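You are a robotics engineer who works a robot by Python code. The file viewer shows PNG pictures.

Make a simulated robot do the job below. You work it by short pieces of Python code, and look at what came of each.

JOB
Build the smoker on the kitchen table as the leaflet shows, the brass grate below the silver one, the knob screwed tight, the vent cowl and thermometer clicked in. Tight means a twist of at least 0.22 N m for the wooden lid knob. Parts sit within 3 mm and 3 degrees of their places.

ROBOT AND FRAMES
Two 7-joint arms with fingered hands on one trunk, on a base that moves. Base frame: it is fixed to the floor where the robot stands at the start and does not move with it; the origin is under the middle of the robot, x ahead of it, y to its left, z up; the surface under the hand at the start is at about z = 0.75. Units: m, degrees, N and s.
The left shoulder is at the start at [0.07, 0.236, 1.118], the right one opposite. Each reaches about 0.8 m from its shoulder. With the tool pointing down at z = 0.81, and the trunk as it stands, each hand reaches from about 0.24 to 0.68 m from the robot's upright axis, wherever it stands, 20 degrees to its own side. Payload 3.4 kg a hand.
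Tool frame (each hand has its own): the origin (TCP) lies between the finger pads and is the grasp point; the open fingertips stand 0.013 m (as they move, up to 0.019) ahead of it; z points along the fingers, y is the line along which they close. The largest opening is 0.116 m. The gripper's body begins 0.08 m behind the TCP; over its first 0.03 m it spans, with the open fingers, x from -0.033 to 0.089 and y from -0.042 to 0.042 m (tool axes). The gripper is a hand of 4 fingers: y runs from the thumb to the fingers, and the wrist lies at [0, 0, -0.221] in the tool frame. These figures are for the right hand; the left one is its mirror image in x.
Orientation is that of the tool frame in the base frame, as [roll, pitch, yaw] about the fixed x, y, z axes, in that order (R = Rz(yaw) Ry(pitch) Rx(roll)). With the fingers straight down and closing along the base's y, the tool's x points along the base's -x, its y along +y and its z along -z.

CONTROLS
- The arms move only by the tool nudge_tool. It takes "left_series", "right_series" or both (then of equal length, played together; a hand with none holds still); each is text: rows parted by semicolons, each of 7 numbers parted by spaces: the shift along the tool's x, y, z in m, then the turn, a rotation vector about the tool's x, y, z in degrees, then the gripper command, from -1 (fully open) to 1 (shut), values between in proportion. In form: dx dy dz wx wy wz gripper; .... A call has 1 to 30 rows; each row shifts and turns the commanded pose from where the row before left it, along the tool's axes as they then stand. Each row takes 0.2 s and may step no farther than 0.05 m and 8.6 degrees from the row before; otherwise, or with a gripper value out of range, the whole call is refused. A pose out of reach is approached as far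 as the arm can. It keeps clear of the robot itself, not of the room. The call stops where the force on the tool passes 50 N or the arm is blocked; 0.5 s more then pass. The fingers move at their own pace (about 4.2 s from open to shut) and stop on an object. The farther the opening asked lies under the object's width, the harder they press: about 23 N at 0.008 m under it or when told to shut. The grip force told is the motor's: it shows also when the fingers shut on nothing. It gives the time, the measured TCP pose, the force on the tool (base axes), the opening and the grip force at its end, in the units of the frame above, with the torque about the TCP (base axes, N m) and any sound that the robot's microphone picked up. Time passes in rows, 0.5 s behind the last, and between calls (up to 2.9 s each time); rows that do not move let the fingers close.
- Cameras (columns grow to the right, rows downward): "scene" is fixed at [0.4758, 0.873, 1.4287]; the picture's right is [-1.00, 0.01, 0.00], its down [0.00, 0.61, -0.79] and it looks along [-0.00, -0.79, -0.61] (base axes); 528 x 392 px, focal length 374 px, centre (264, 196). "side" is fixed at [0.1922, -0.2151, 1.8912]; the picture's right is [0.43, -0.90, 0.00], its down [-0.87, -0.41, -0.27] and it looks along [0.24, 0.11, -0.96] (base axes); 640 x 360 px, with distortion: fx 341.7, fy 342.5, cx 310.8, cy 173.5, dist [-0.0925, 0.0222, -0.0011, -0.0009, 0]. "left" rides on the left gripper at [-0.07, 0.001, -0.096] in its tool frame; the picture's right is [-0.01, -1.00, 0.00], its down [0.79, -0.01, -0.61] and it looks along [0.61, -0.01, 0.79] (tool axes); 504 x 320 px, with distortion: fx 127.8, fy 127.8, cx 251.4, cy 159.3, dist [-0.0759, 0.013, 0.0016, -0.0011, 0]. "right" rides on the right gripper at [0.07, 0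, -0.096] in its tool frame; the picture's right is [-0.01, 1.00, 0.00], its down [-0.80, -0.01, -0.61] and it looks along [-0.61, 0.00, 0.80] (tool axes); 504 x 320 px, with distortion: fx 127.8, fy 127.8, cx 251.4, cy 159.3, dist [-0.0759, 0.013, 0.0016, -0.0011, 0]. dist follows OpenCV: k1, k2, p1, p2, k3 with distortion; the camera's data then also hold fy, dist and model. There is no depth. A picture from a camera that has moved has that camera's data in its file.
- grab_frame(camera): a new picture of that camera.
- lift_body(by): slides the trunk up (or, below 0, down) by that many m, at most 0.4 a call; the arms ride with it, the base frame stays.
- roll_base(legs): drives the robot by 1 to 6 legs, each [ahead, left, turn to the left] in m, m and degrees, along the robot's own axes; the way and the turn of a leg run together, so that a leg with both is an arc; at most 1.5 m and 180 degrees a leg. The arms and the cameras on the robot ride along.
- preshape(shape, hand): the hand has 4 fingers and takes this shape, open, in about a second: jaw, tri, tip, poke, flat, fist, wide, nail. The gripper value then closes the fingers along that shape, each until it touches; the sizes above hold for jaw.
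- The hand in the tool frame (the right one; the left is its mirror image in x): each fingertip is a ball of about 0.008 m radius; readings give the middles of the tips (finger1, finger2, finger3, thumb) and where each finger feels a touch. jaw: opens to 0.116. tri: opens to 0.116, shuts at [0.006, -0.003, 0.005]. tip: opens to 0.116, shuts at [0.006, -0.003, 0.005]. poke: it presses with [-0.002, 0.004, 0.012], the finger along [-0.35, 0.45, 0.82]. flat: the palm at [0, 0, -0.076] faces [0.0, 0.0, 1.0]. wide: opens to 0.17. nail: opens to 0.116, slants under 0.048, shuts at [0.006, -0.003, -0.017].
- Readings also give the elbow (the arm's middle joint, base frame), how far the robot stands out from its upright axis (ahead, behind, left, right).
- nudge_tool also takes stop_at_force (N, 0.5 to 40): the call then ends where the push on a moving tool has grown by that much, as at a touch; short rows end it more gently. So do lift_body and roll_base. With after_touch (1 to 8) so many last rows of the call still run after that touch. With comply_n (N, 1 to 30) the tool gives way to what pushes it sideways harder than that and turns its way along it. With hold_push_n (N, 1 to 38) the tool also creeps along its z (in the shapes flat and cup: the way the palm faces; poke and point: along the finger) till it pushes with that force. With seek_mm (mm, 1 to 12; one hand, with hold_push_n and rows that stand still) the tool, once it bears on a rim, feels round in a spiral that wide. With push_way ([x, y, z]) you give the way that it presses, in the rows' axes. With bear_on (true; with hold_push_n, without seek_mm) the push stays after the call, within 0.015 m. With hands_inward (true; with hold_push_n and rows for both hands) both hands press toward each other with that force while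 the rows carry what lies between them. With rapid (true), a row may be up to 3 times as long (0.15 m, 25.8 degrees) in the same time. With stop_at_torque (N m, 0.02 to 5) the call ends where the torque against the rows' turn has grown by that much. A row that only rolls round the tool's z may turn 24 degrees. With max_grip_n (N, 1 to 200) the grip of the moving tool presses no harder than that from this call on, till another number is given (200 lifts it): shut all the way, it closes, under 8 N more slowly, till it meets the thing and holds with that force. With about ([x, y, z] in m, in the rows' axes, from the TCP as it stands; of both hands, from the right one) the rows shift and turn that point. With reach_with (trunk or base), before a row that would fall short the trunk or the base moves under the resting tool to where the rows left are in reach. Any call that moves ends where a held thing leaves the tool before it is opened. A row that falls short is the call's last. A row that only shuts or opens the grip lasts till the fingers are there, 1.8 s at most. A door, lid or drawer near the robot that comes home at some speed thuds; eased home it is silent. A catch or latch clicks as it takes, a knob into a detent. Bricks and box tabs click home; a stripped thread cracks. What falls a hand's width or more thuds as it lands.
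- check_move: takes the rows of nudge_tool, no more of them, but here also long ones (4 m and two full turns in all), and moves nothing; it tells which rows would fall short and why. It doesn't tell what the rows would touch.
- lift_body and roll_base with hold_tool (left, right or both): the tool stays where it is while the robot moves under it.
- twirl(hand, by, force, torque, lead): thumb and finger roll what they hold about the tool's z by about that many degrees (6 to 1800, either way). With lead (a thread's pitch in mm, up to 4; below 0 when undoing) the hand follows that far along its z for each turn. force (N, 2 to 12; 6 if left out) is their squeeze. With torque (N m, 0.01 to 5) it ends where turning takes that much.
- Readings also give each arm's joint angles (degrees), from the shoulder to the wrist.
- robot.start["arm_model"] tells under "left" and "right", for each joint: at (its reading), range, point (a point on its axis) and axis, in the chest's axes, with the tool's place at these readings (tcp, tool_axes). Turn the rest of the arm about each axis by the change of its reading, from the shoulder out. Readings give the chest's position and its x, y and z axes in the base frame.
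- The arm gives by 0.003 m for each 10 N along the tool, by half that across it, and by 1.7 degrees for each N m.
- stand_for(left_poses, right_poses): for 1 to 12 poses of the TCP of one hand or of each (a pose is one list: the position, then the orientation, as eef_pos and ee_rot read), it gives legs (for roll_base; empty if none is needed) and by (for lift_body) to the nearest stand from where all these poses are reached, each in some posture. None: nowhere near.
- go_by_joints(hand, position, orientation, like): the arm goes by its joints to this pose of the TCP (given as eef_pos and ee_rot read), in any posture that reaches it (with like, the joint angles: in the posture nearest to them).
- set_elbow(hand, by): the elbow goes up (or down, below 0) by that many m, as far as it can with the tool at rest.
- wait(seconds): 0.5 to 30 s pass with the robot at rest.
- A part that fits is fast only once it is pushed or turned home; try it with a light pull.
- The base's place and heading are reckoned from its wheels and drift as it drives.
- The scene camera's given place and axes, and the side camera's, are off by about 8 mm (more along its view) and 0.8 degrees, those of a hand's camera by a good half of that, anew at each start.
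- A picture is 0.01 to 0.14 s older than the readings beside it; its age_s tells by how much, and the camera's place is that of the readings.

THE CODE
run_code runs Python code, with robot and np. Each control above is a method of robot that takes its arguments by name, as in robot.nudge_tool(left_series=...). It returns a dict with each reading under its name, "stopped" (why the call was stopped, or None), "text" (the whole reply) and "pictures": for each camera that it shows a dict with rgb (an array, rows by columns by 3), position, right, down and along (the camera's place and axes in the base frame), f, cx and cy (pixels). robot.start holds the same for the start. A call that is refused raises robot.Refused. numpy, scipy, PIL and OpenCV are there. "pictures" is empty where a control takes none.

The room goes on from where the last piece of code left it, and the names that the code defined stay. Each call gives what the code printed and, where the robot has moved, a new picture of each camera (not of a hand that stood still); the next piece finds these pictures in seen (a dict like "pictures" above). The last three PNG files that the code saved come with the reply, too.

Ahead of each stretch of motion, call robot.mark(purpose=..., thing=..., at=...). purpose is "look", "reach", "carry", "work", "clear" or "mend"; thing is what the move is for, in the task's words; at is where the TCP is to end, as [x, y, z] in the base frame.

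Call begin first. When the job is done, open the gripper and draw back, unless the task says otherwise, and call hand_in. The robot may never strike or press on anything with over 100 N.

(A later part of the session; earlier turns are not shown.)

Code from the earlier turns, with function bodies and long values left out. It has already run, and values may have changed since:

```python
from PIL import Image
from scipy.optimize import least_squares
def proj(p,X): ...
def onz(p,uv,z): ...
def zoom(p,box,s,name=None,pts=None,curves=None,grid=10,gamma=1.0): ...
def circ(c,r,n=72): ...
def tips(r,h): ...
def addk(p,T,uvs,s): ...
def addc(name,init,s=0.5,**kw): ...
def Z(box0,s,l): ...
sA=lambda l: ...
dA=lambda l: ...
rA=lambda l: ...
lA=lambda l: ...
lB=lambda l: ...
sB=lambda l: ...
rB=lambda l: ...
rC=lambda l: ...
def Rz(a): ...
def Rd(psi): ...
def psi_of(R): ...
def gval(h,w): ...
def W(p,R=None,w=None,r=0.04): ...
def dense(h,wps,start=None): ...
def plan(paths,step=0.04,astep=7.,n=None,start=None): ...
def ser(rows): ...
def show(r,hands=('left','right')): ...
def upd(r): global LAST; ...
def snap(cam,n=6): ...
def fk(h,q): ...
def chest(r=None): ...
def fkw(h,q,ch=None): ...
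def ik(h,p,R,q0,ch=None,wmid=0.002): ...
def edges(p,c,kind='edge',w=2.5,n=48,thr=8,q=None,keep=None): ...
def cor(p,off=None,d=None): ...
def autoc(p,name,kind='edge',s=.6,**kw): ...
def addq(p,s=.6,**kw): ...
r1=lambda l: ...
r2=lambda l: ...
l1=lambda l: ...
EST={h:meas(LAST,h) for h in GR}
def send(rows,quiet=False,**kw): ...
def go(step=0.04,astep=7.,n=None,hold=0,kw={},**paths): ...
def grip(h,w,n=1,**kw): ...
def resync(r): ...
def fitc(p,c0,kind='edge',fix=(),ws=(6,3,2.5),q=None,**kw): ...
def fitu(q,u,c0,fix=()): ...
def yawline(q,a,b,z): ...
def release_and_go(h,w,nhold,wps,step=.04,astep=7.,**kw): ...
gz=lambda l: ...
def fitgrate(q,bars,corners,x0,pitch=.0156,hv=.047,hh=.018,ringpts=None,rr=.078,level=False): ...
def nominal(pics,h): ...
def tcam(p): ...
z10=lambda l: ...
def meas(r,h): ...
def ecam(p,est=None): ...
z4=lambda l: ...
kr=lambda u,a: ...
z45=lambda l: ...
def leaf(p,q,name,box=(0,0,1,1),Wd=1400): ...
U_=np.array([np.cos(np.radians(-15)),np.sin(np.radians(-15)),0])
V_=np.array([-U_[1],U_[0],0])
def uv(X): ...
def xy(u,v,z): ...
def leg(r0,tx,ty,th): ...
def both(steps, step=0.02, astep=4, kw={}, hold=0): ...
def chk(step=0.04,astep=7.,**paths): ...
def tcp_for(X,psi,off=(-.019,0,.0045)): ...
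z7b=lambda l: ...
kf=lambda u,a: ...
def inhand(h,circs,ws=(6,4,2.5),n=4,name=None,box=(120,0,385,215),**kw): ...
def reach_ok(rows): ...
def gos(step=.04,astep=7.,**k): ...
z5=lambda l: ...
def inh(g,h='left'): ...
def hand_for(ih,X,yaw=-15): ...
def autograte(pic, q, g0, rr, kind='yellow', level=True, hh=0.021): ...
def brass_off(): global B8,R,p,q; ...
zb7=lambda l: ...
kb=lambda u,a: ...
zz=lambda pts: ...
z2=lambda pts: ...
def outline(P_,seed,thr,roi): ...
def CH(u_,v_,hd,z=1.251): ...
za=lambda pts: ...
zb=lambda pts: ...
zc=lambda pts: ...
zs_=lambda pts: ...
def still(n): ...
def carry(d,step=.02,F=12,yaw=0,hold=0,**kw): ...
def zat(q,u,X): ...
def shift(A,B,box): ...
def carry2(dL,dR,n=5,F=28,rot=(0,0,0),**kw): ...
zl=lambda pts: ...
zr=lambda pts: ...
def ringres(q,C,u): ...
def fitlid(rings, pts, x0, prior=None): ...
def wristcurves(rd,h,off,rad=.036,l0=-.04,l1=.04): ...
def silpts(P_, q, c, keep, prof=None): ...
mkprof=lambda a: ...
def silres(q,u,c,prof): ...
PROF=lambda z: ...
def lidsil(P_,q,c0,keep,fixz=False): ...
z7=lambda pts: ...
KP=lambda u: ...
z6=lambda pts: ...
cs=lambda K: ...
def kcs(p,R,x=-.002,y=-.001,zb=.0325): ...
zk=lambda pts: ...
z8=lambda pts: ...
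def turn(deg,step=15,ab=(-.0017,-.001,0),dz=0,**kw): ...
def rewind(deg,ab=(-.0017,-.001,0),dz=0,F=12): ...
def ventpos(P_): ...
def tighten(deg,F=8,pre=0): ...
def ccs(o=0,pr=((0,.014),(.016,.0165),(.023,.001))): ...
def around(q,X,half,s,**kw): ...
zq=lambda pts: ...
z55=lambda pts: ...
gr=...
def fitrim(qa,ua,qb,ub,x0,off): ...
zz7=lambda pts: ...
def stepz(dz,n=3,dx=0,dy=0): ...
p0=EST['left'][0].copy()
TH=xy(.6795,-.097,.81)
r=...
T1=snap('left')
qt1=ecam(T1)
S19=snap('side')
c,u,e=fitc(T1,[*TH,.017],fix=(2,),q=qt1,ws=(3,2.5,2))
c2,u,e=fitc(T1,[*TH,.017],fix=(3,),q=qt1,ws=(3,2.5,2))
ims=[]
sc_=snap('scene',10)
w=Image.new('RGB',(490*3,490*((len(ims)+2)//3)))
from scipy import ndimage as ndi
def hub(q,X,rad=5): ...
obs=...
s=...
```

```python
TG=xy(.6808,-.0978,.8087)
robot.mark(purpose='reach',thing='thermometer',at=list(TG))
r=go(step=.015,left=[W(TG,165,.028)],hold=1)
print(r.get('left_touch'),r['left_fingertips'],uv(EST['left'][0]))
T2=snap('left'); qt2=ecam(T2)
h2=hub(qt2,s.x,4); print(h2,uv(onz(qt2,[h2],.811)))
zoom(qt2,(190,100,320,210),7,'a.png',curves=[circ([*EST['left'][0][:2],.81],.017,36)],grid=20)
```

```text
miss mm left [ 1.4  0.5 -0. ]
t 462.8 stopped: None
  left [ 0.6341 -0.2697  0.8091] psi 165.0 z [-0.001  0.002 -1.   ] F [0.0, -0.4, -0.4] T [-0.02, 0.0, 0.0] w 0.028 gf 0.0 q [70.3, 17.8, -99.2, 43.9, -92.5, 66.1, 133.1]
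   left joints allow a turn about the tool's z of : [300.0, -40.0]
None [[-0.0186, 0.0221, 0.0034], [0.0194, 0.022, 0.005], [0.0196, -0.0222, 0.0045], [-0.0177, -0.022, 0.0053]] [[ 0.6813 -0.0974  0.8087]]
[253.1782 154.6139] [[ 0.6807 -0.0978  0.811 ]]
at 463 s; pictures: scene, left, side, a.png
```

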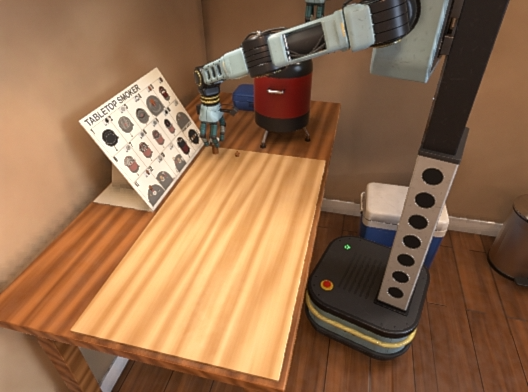

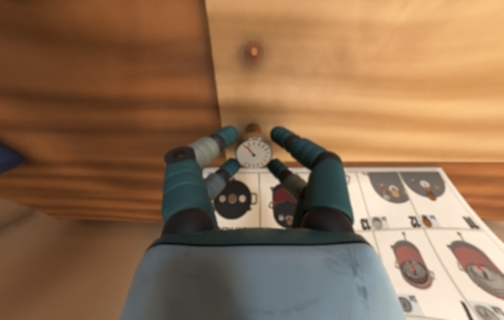

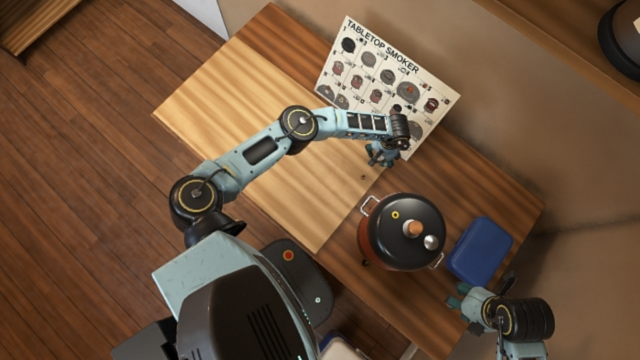

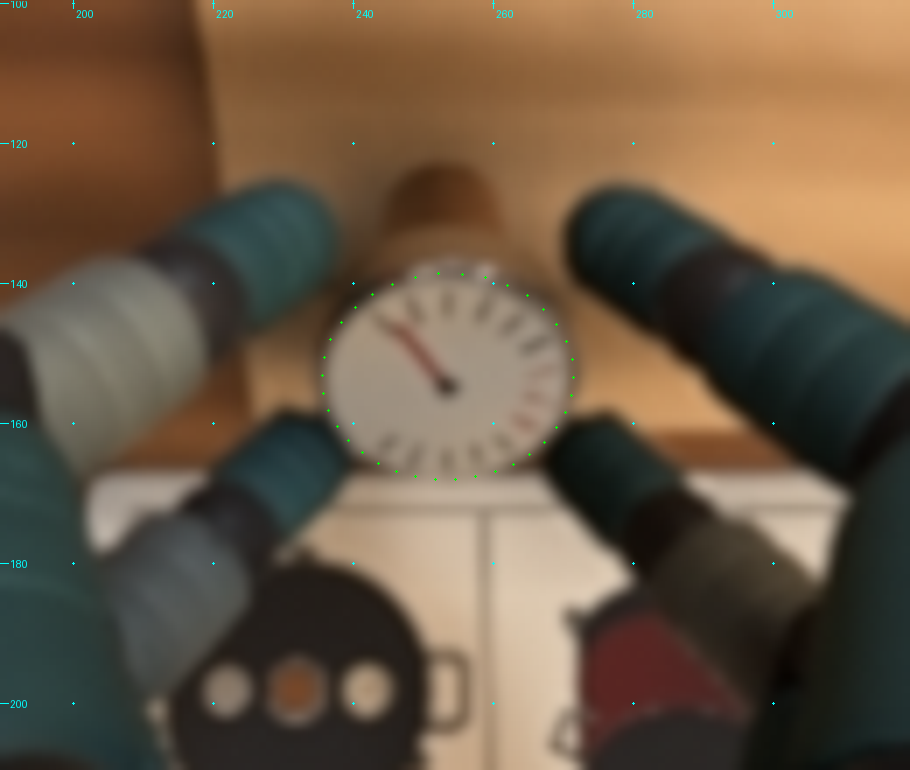

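```python
r=grip('left',0,3,max_grip_n=12)
print(r.get('left_touch'),r['left_fingertips'],uv(EST['left'][0]))
T3=snap('left'); qt3=ecam(T3)
h3=hub(qt3,s.x,4); print(h3,uv(onz(qt3,[h3],.811)))
zoom(qt3,(190,100,320,210),7,'a.png',curves=[circ([*EST['left'][0][:2],.81],.017,36)],grid=20)
```

```text
miss mm left [ 0.7  0.3 -0.2]
t 464.4 stopped: None
  left [ 0.634  -0.2697  0.8089] psi 165.0 z [-0.001  0.002 -1.   ] F [-0.7, -0.2, 0.6] T [0.0, 0.01, 0.01] w 0.0118 gf 8.2 q [70.3, 17.8, -99.2, 44.0, -92.6, 66.0, 133.2]
   left_mean force : [0.07, 0.07, 0.16]
   left_touch : [[-0.0149, 0.0112, 0.004], [0.0147, 0.01, 0.0048], [0.0152, -0.0085, 0.0035], [-0.0154, -0.0087, 0.005]]
   right_mean force : [0.04, -0.11, 0.03]
   left joints allow a turn about the tool's z of : [300.0, -40.0]
[[-0.0149, 0.0112, 0.004], [0.0147, 0.01, 0.0048], [0.0152, -0.0085, 0.0035], [-0.0154, -0.0087, 0.005]] [[-0.0186, 0.0129, 0.0042], [0.0185, 0.0138, 0.0041], [0.0187, -0.011, 0.0034], [-0.0188, -0.0127, 0.0041]] [[ 0.6815 -0.0972  0.8086]]
[253.1754 155.5112] [[ 0.6819 -0.0975  0.811 ]]
at 464 s; pictures: scene, left, side, a.png
```

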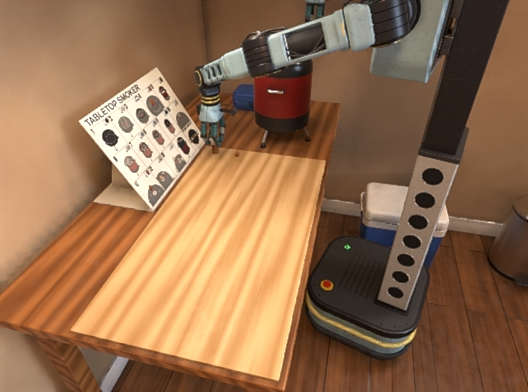

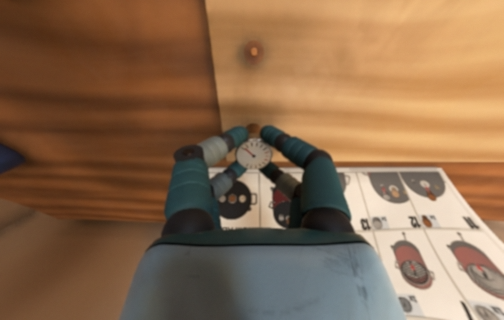

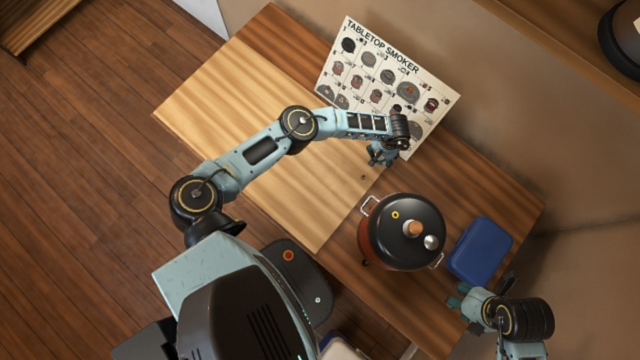

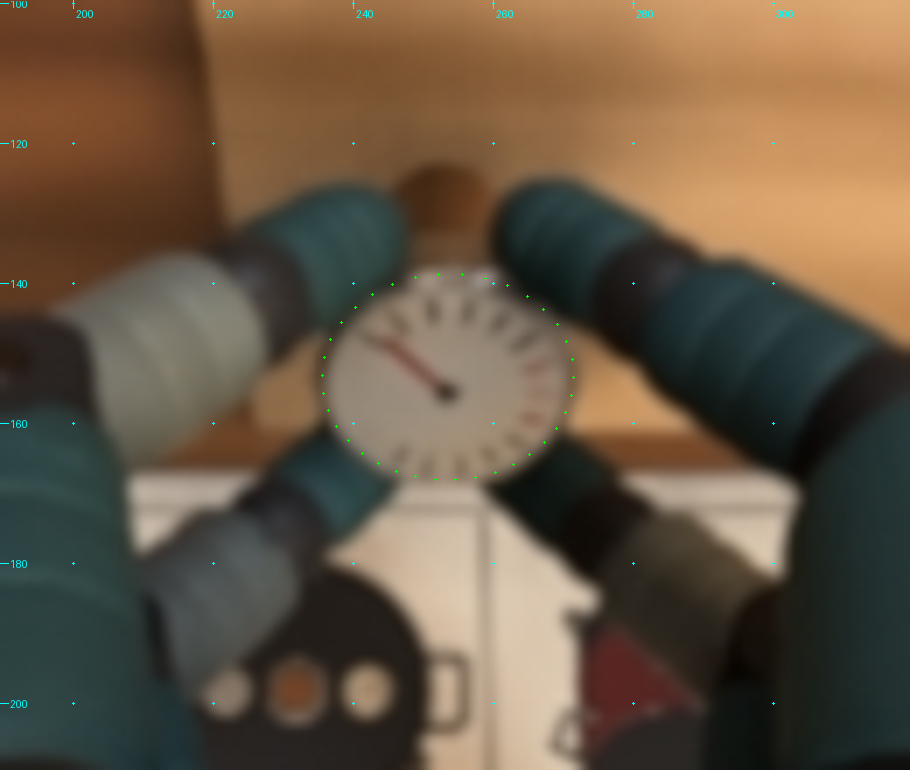

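```python
GM=xy(.4848,-.228,1.0645)
robot.mark(purpose='carry',thing='thermometer',at=list(GM+[0,0,.01]))
p1=EST['left'][0].copy()
r=go(step=.009,left=[W(p1+[0,0,.065],165)])
print(r.get('left_touch'),r['left_fingertips'],uv(EST['left'][0]))
T4=snap('left'); qt4=ecam(T4); SC4=snap('scene',12)
zoom(qt4,(190,100,320,210),7,'a.png',curves=[circ(EST['left'][0]+[0,0,.0014],.017,36)],grid=20)
zoom(SC4,(190,110,234,160),20,'b.png',grid=10)
```

```text
miss mm left [-1.1  1.6  0.2]
t 467.0 stopped: None
  left [ 0.6312 -0.2676  0.8734] psi 165.0 z [-0.001  0.002 -1.   ] F [1.3, 0.6, 0.3] T [-0.01, 0.04, -0.03] w 0.0111 gf 8.4 q [77.3, 25.0, -98.4, 57.9, -92.7, 72.3, 139.2]
   left_touch : [[-0.0147, 0.011, 0.0043], [0.0141, 0.0103, 0.0039], [0.0148, -0.0092, 0.0041], [-0.0145, -0.0088, 0.0049]]
   left joints allow a turn about the tool's z of : [310.0, -30.0]
[[-0.0147, 0.011, 0.0043], [0.0141, 0.0103, 0.0039], [0.0148, -0.0092, 0.0041], [-0.0145, -0.0088, 0.0049]] [[-0.0188, 0.0134, 0.0037], [0.0188, 0.0132, 0.0042], [0.0187, -0.011, 0.0034], [-0.0192, -0.0122, 0.0051]] [[ 0.6809 -0.0967  0.8737]]
at 467 s; pictures: scene, left, side, a.png, b.png
```

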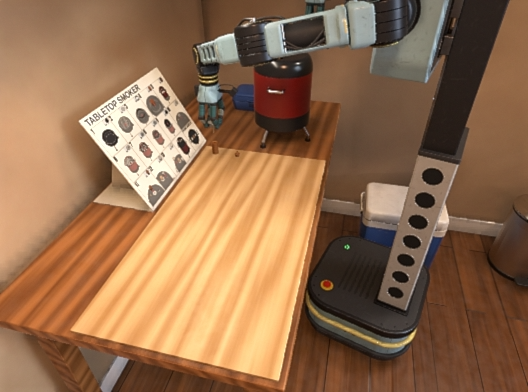

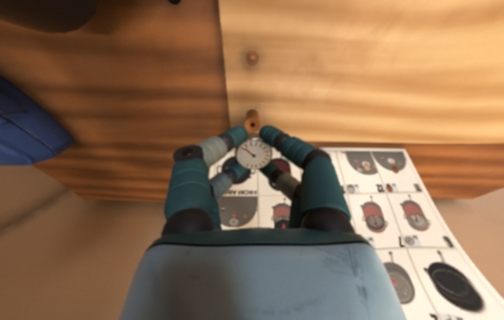

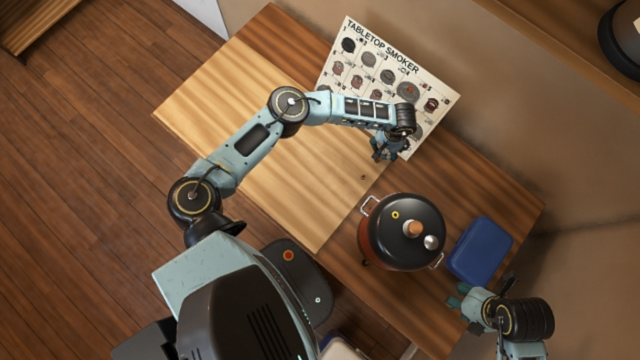

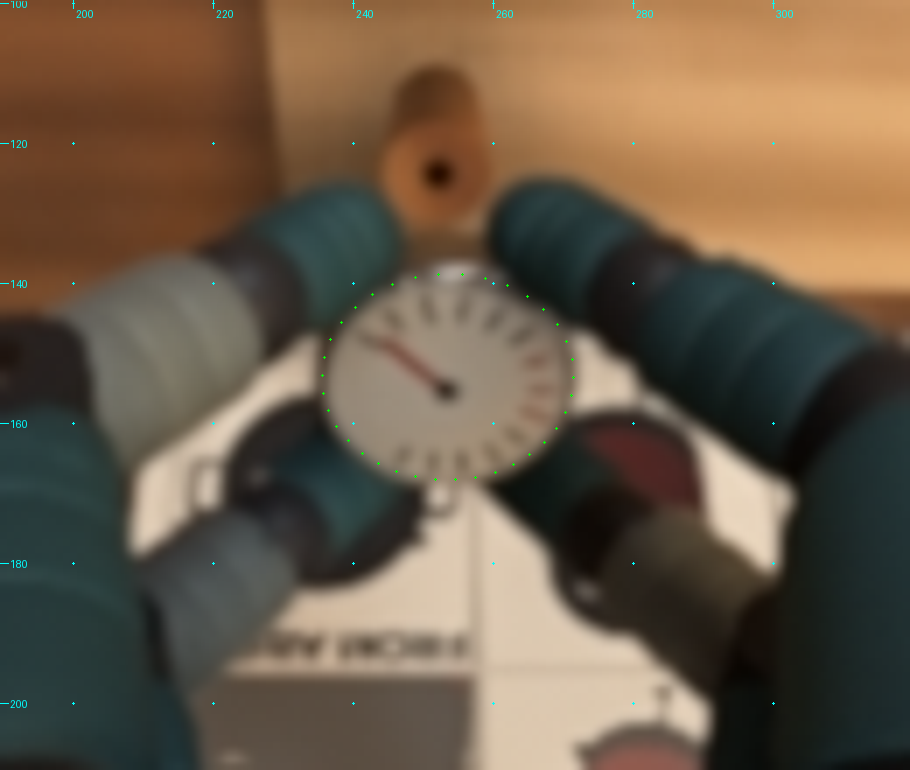

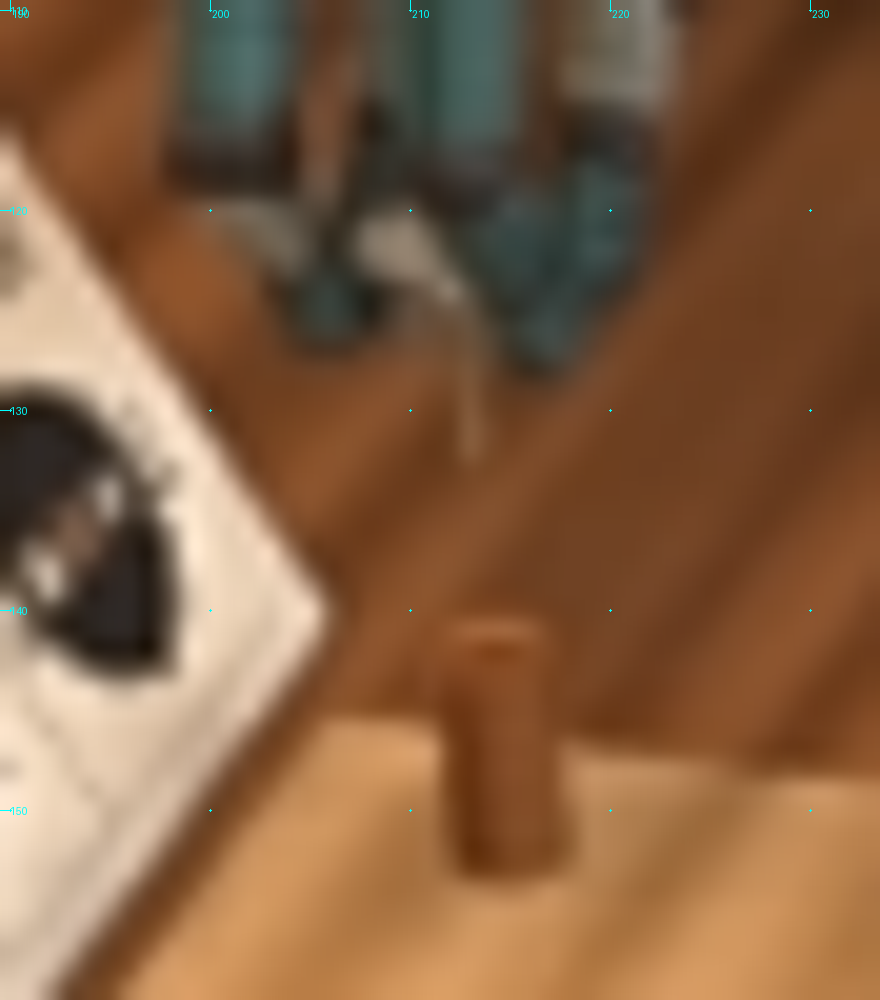

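```python
hh=hub(qt4,xy(.681,-.0975,.799),4); print('holder hole',hh,uv(onz(qt4,[hh],.799)))
r=gos(left=[W(xy(.665,-.108,1.15),140,r=.07),W(GM+[0,0,.08]+.012*U_*1,75,r=.03),W(GM+[0,0,.058],75)],hold=1)
print(r.get('left_touch'),r['left_fingertips'],uv(EST['left'][0]))
T5=snap('left'); qt5=ecam(T5); SC5=snap('scene',16)
zoom(qt5,(200,90,310,200),8,'a.png',curves=[circ(EST['left'][0]+[0,0,.0014],.017,36),circ(GM,.0086,24)],pts=[[*EST['left'][0][:2],1.0645]],grid=20)
zoom(SC5,(262,22,306,66),22,'b.png',grid=10)
```

```text
holder hole [252.2587 124.3692] [[ 0.6817 -0.0975  0.799 ]]
  miss mm left [ 0.5  1.7 -0.5]
t 472.6 stopped: None
  left [ 0.4104 -0.3441  1.1218] psi 75.1 z [-0.001  0.002 -1.   ] F [0.0, 0.5, 0.5] T [0.0, 0.01, 0.0] w 0.0118 gf 8.7 q [100.2, 19.2, -85.0, 96.3, -79.4, 97.2, 93.2]
   left_touch : [[-0.0148, 0.0113, 0.0038], [0.0147, 0.0109, 0.0042], [0.0151, -0.0087, 0.004], [-0.015, -0.0094, 0.0046]]
   left joints allow a turn about the tool's z of : [260.0, -80.0]
[[-0.0148, 0.0113, 0.0038], [0.0147, 0.0109, 0.0042], [0.0151, -0.0087, 0.004], [-0.015, -0.0094, 0.0046]] [[-0.0188, 0.0134, 0.0037], [0.0188, 0.0132, 0.0042], [0.0187, -0.011, 0.0034], [-0.0189, -0.0119, 0.0041]] [[ 0.4848 -0.2273  1.1223]]
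at 473 s; pictures: scene, left, side, a.png, b.png
```

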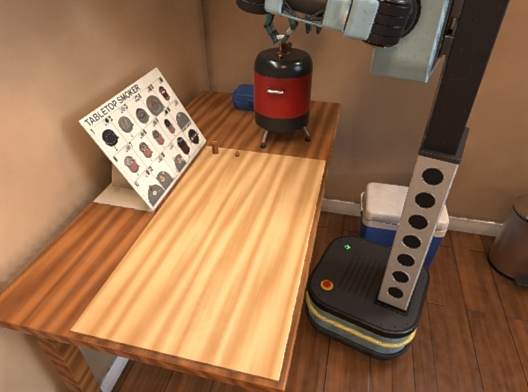

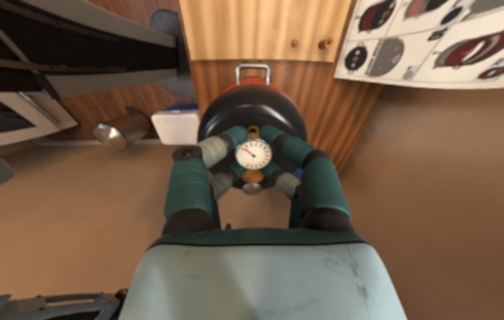

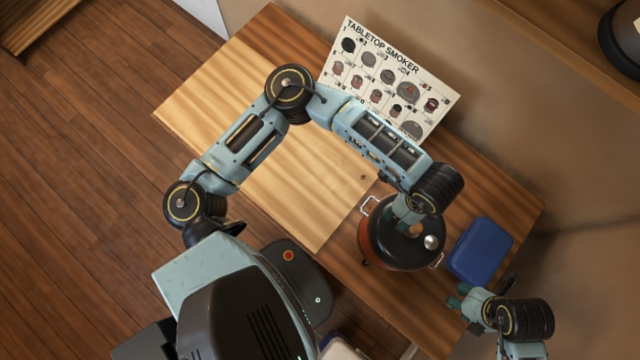

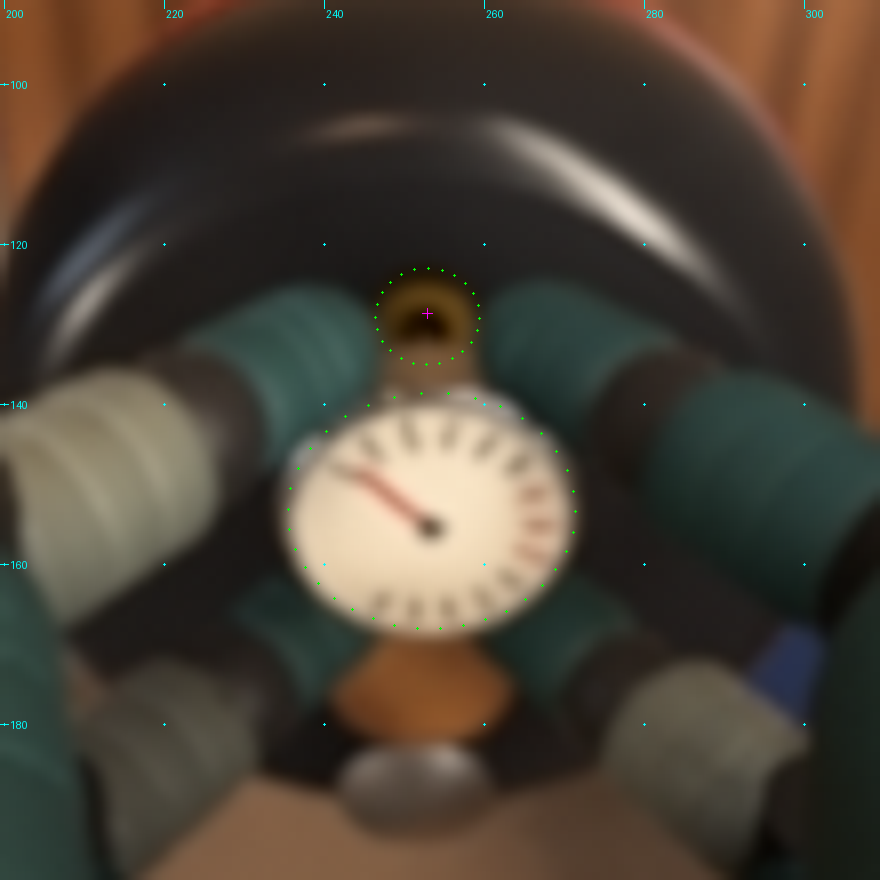

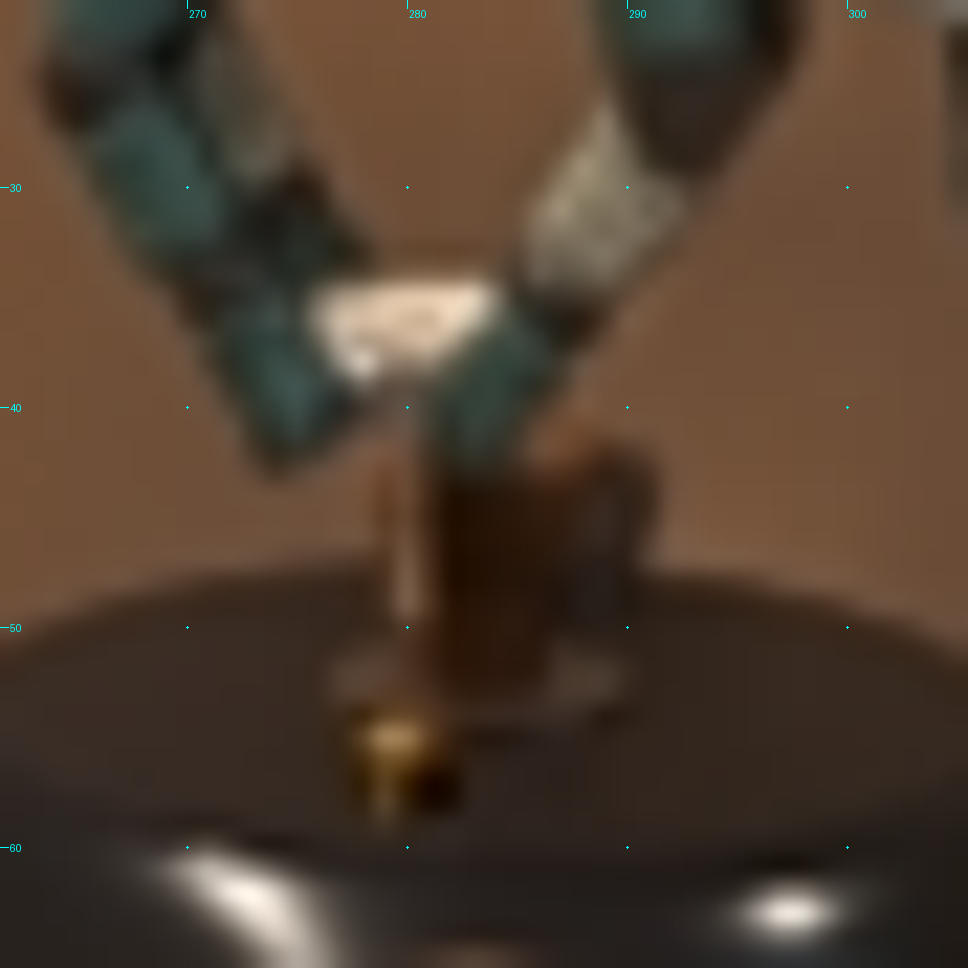

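```python
T5=snap('left',16); qt5=ecam(T5)
zoom(qt5,(240,118,266,142),36,'a.png',curves=[circ(GM,.0086,36),circ(GM,.0035,24)],pts=[[*EST['left'][0][:2],1.0645]],grid=5,gamma=.6)
g=T5['rgb'].astype(float)
print(g[120:137,252:254,0].mean(1).round()); print(g[120:137,252:254,2].mean(1).round()); print(g[128:131,244:262,0].mean(0).round())
print(proj(qt5,[GM,GM+.0086*V_,GM+.0035*V_,GM+.0086*V_-[0,0,.007]]))
print(gr,uv(gr[:3]))
```

```text
[ 32.  32.  31.  30.  38.  64.  87.  89.  68.  40.  30.  42.  70. 100. 116. 120. 120.]
[28. 27. 23. 12.  6. 12. 22. 22.  9.  0.  0.  4. 24. 46. 58. 60. 60.]
[54. 51. 49. 55. 66. 69. 62. 53. 46. 45. 53. 72. 90. 95. 80. 56. 41. 40.]
[[252.9413 129.2263]
 [253.0516 123.0252]
 [252.9856 126.745 ]
 [253.0041 121.0561]]
[ 0.4091 -0.3461  1.0645  0.0086] [[ 0.4848 -0.2284  1.0645]]
at 473 s; pictures: a.png
```

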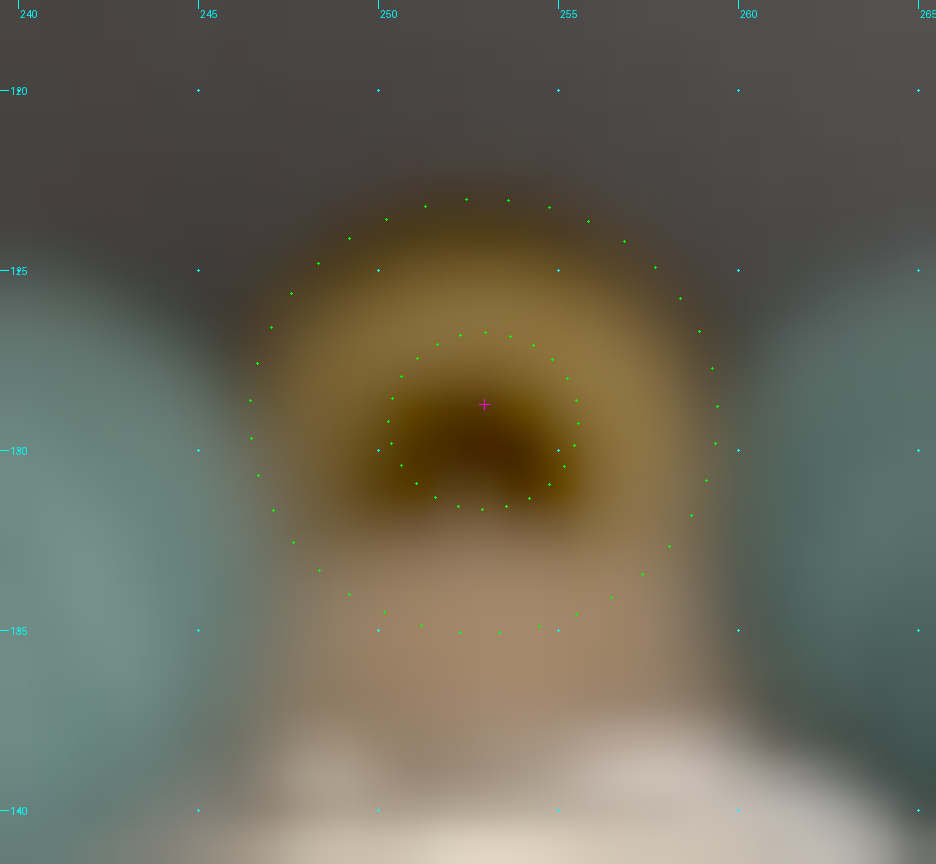

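```python
pa=EST['left'][0].copy(); ma=meas(r,'left')[0]
r=go(step=.005,left=[W(pa-.0030*V_-[0,0,.009],75)],hold=1)
mb=meas(r,'left')[0]; print(uv(ma),uv(mb),uv(EST['left'][0]))
T6=snap('left',16); qt6=ecam(T6); SC6=snap('scene',16)
A=np.array([*EST['left'][0][:2],1.0645])
zoom(qt6,(240,118,266,142),36,'a.png',curves=[circ(A,.0086,36),circ(A,.0035,24)],pts=[A],grid=5,gamma=.6)
g=T6['rgb'].astype(float)
print(g[120:137,252:254,0].mean(1).round()); print(g[120:137,252:254,2].mean(1).round()); print(g[128:131,244:262,0].mean(0).round())
print(proj(qt6,[A,A+.0086*V_,A+.0035*V_,A+.0086*V_-[0,0,.007]]))
zoom(SC6,(270,34,294,62),34,'b.png',grid=5,gamma=.7)
```

```text
miss mm left [-1.8 -0.3 -0.7]
t 474.4 stopped: None
  left [ 0.4072 -0.348   1.1124] psi 75.1 z [-0.001  0.002 -1.   ] F [-0.7, -0.1, -0.7] T [0.0, -0.01, -0.01] w 0.0118 gf 8.3 q [99.4, 18.6, -85.7, 96.2, -80.3, 96.2, 93.5]
   left_touch : [[-0.0154, 0.0115, 0.0039], [0.0145, 0.0106, 0.0038], [0.0152, -0.0088, 0.0042], [-0.0142, -0.0094, 0.0053]]
   left joints allow a turn about the tool's z of : [260.0, -80.0]
[[ 0.4849 -0.2263  1.122 ]] [[ 0.4832 -0.2311  1.1126]] [[ 0.4842 -0.2306  1.113 ]]
[ 28.  28.  26.  25.  32.  52.  69.  70.  56.  38.  30.  32.  58.  90. 108. 113. 112.]
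[24. 22. 18.  8.  4.  8. 16. 16. 10.  2.  1.  1. 20. 44. 56. 58. 57.]
[53. 47. 39. 37. 44. 55. 60. 56. 46. 37. 34. 41. 56. 70. 75. 66. 51. 43.]
[[253.0267 131.7635]
 [253.1458 125.3216]
 [253.0745 129.1884]
 [253.0928 123.173 ]]
at 474 s; pictures: scene, left, side, a.png, b.png
```

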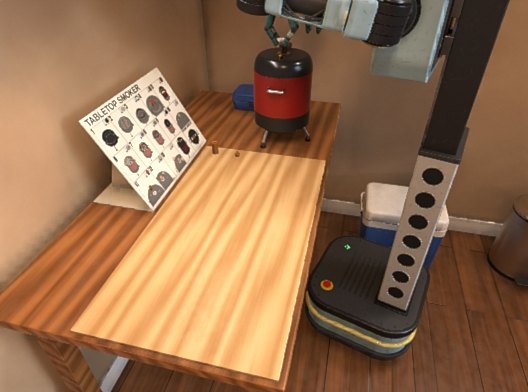

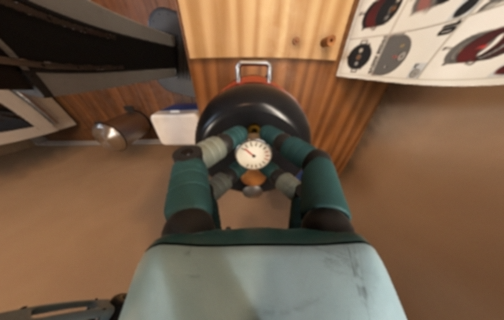

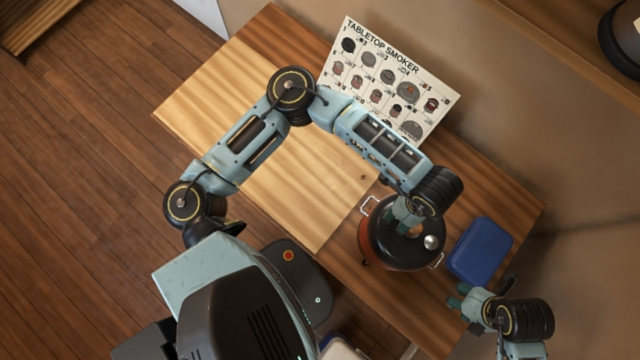

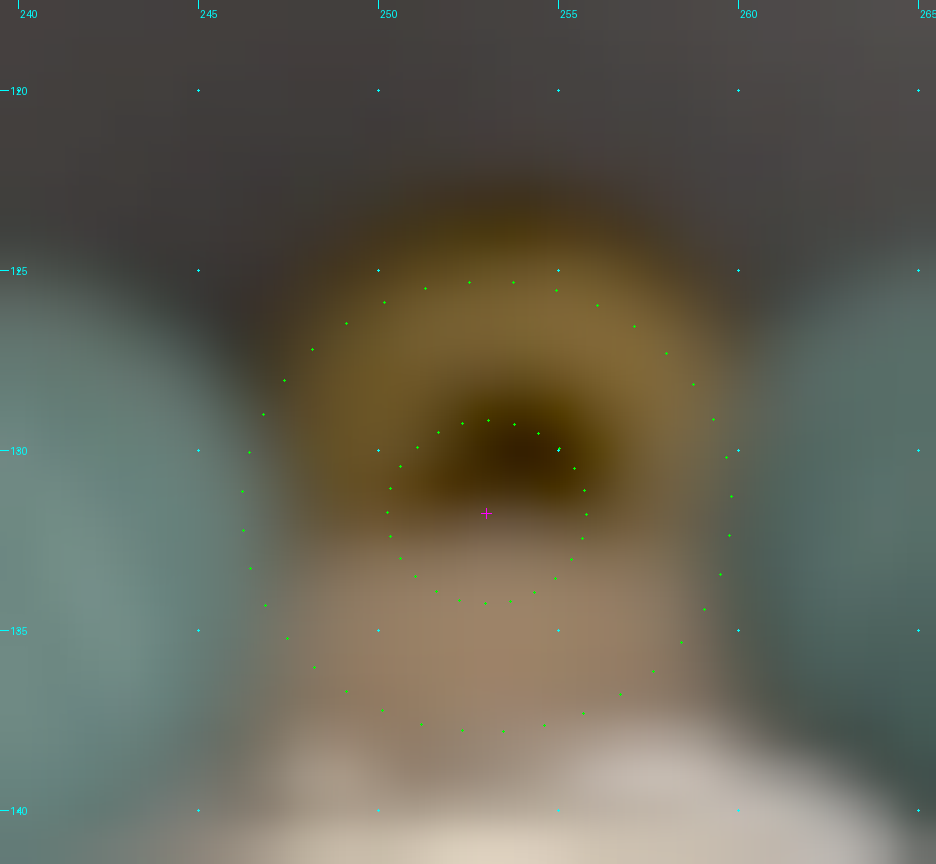

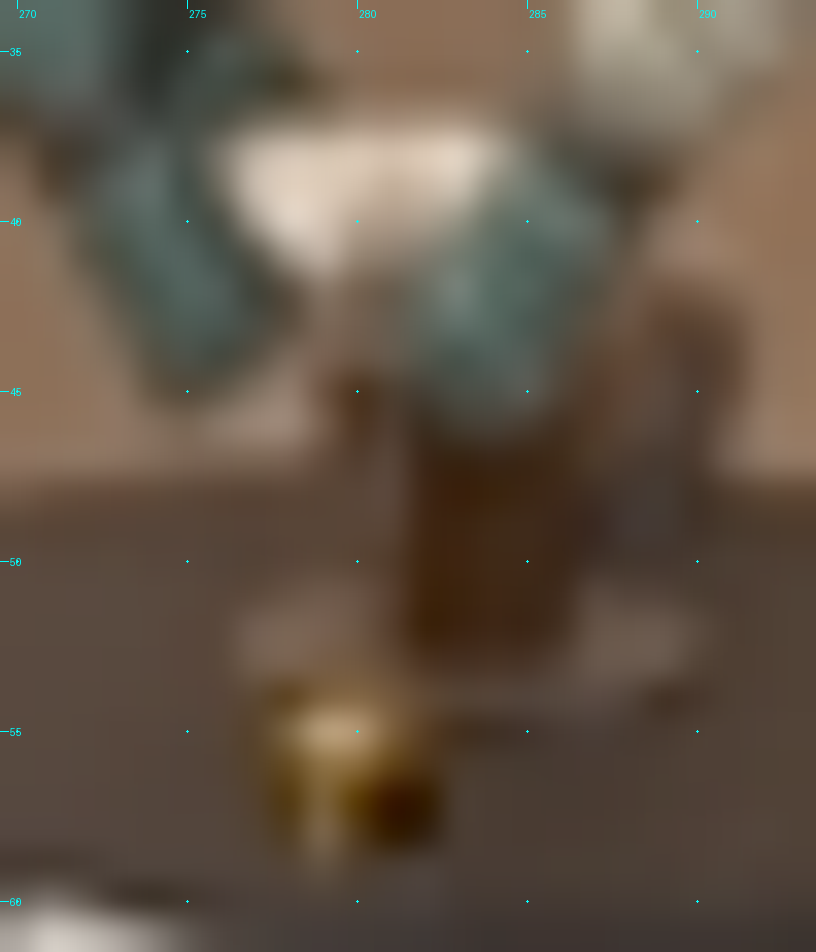

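```python
R_=EST['left'][1]
d1=R_.T@(.0010*U_+.0003*V_-np.array([0,0,.002])); dz=R_.T@np.array([0,0,-.002])
rows=np.array([np.r_[d1,0,0,0,1.]]+[np.r_[dz,0,0,0,1.]]*8)
r=send({'left':rows},stop_at_force=2.5)
mb=meas(r,'left')[0]; print(uv(mb),uv(EST['left'][0]),r.get('heard'))
T7=snap('left',10); qt7=ecam(T7); SC7=snap('scene',16)
zoom(qt7,(200,90,310,200),8,'a.png',curves=[circ(EST['left'][0]+[0,0,.0014],.017,36)],grid=20)
zoom(SC7,(270,34,294,62),34,'b.png',grid=5,gamma=.7)
print(hub(qt6,qt6['position']+np.array(qt7['position'])*0-(np.array(qt7['position'])-EST['left'][0])+[0,0,.0024],4),hub(qt7,EST['left'][0]+[0,0,.0024],4))
```

```text
miss mm left [-0.   0.3  5.1]
t 476.8 stopped: stopped in row 9 (left hand): the force on the tool changed by as much as was asked; the commanded pose now lies on the row's line, as far along as the tool got
  left [ 0.4094 -0.3478  1.1   ] psi 75.1 z [-0.003  0.003 -1.   ] F [0.1, 1.4, -0.3] T [0.09, -0.02, 0.05] w 0.0123 gf 11.2 q [98.2, 18.7, -86.7, 96.3, -81.5, 95.1, 93.2]
   left_touch : [[-0.0152, 0.0104, 0.005], [0.0145, 0.0102, 0.0041], [0.0147, -0.0091, 0.0043], [-0.015, -0.0078, 0.0039]]
   left joints allow a turn about the tool's z of : [260.0, -80.0]
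   stopped in row 9 (left hand) : the force on the tool changed by as much as was asked; the commanded pose now lies on the row's line, as far along as the tool got
[[ 0.4851 -0.2301  1.1001]] [[ 0.4851 -0.2301  1.1001]] None
[253.1919 155.4971] [252.6502 155.5901]
at 477 s; pictures: scene, left, side, a.png, b.png
```

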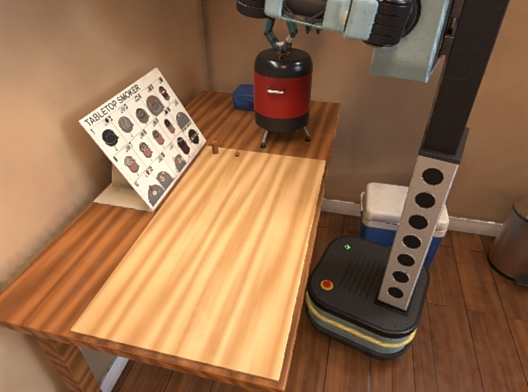

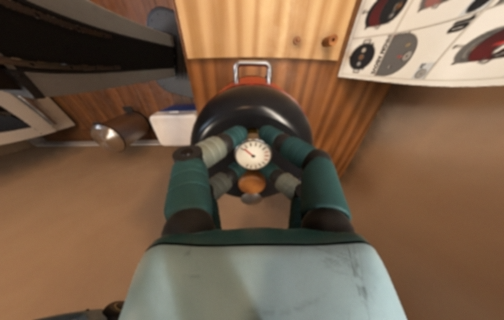

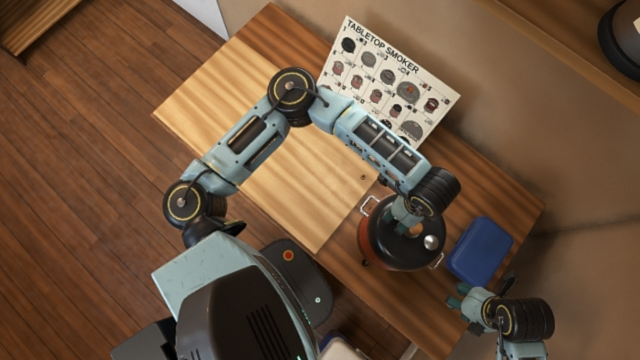

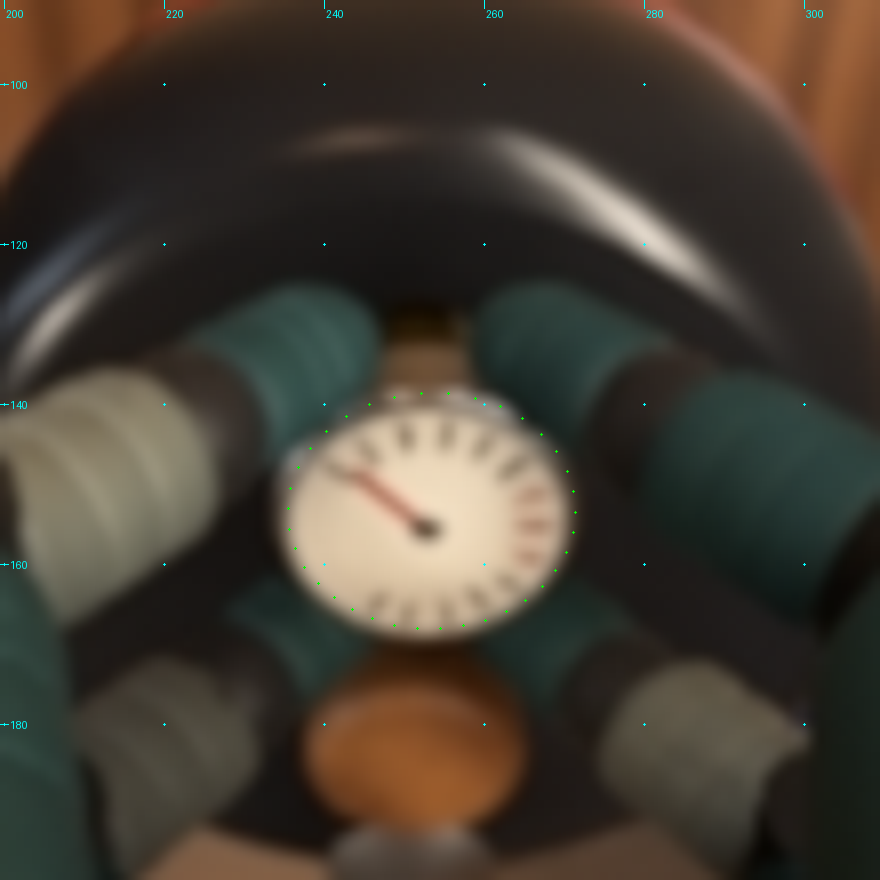

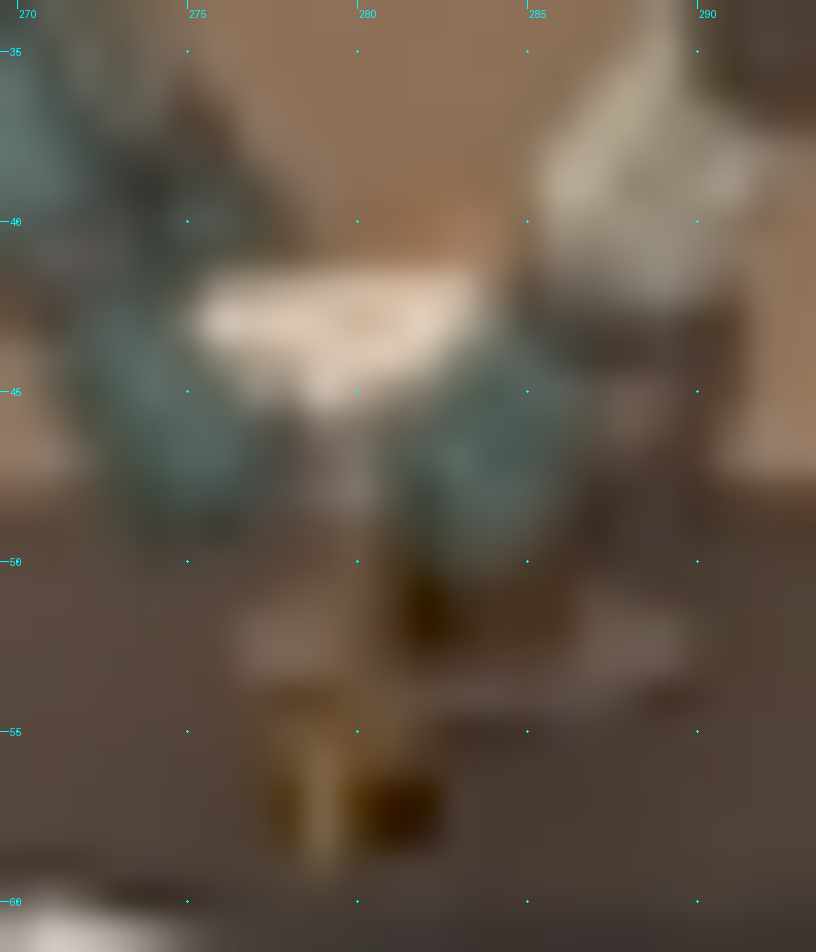

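```python
r=upd(robot.wait(seconds=.6)); print({k:v for k,v in r.items() if k.startswith('left') and ('force' in k or 'torque' in k or 'pos' in k)})
T7=snap('left',16); qt7=ecam(T7); A=np.array([*EST['left'][0][:2],1.0577])
g=T7['rgb'].astype(float)
print(g[120:137,251:254,0].mean(1).round()); print(g[120:137,251:254,2].mean(1).round())
print(proj(qt7,[A+.0086*V_]))
w=Image.new('RGB',(1200,900))
w.paste(zoom(qt6,(228,115,278,190),12,None,grid=10,gamma=.7),(0,0)); w.paste(zoom(qt7,(228,115,278,190),12,None,grid=10,gamma=.7),(600,0)); w.save('a.png')
```

```text
{'left_eef_pos': [0.4095, -0.3477, 1.1001], 'left_ft_force': [-0.6, 1.3, -0.5], 'left_mean force': [-0.28, 0.82, -0.5], 'left_ft_torque': [0.03, 0.02, 0.0], 'left_finger_force': 8.4}
[ 26.  26.  24.  23.  23.  22.  22.  20.  20.  26.  37.  44.  60.  86. 103. 107. 107.]
[23. 22. 21. 20. 20. 18. 15. 10.  3.  2.  5.  6. 17. 39. 51. 53. 53.]
[[253.302  127.3643]]
at 477 s; pictures: scene, side, a.png
```

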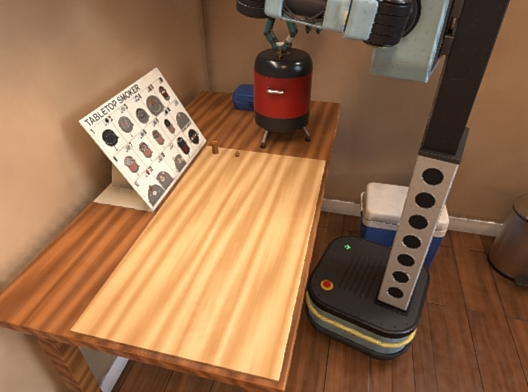

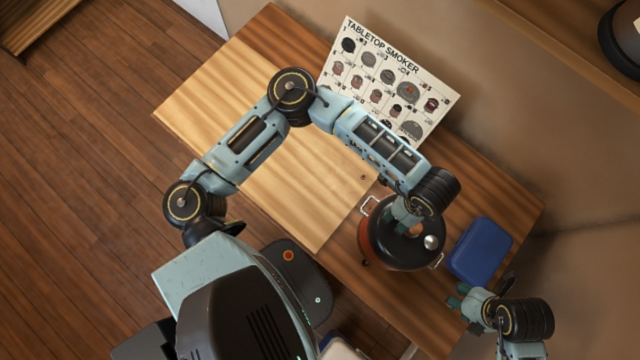

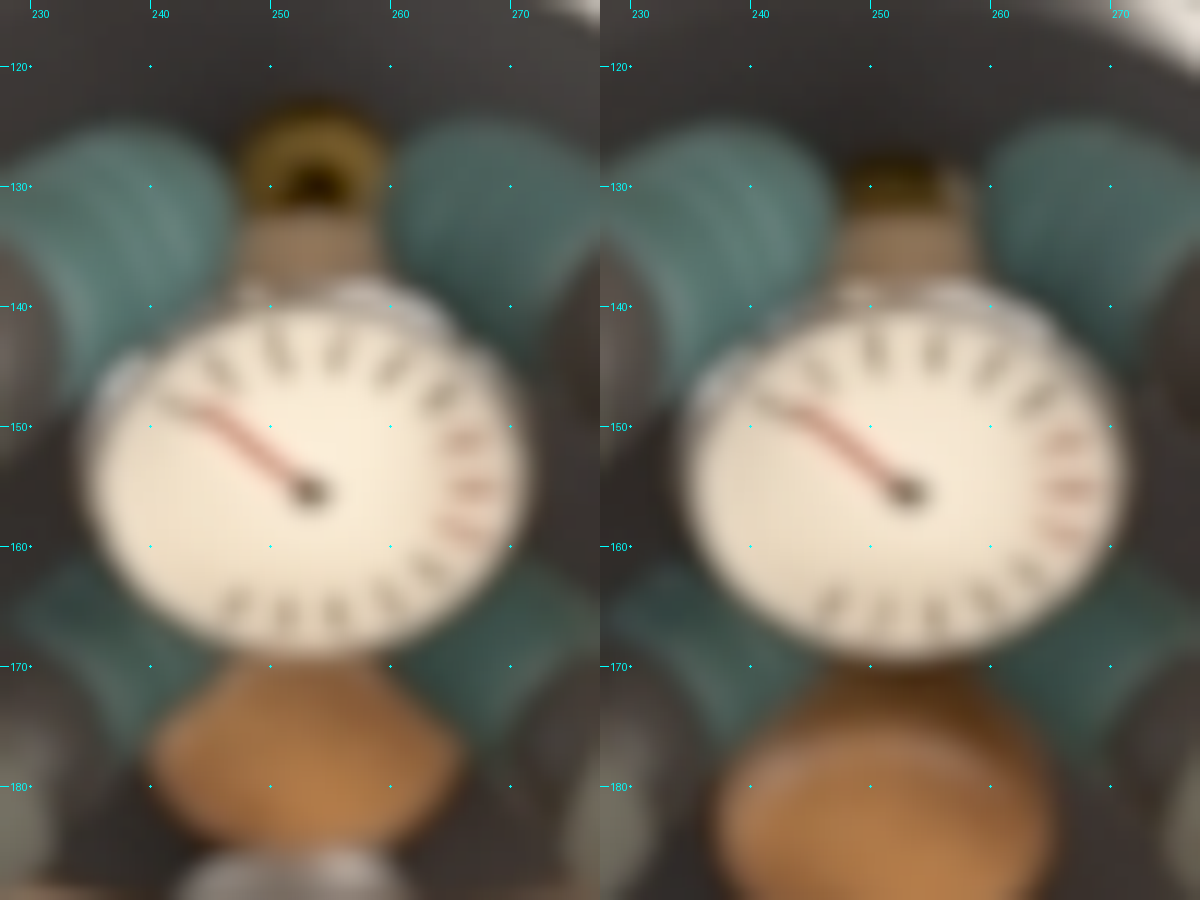

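```python
EST['left']=meas(r,'left'); R_=EST['left'][1]
d1=R_.T@(-.0005*U_+.0005*V_-np.array([0,0,.002])); dz=R_.T@np.array([0,0,-.002])
rows=np.array([np.r_[d1,0,0,0,1.]]+[np.r_[dz,0,0,0,1.]]*9+[np.r_[dz/2,0,0,0,1.]]*8)
r=send({'left':rows},stop_at_force=5)
EST['left']=meas(r,'left'); print(uv(EST['left'][0]),r.get('heard'))
T8=snap('left',10); qt8=ecam(T8); SC8=snap('scene',16)
zoom(qt8,(200,90,310,200),8,'a.png',curves=[circ(EST['left'][0]+[0,0,.0014],.017,36)],grid=20)
zoom(SC8,(270,34,294,62),34,'b.png',grid=5,gamma=.7)
print(hub(qt8,EST['left'][0]+[0,0,.0024],4))
```

```text
miss mm left [ 0.9  0.2 12.7]
t 480.0 stopped: stopped in row 11 (left hand): the force on the tool changed by as much as was asked; the commanded pose now lies on the row's line, as far along as the tool got
  left [ 0.4096 -0.347   1.0845] psi 75.1 z [-0.003  0.003 -1.   ] F [-1.4, 1.8, -0.2] T [0.03, 0.01, 0.02] w 0.0121 gf 11.5 q [96.9, 19.1, -87.8, 97.2, -82.9, 93.7, 93.5]
   left_touch : [[-0.015, 0.0112, 0.004], [0.0136, 0.0108, 0.0043], [0.0146, -0.0095, 0.0044], [-0.015, -0.009, 0.0039]]
   left joints allow a turn about the tool's z of : [260.0, -80.0]
   stopped in row 11 (left hand) : the force on the tool changed by as much as was asked; the commanded pose now lies on the row's line, as far along as the tool got
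[[ 0.4855 -0.229   1.0849]] None
[252.8979 155.6268]
at 480 s; pictures: scene, left, side, a.png, b.png
```

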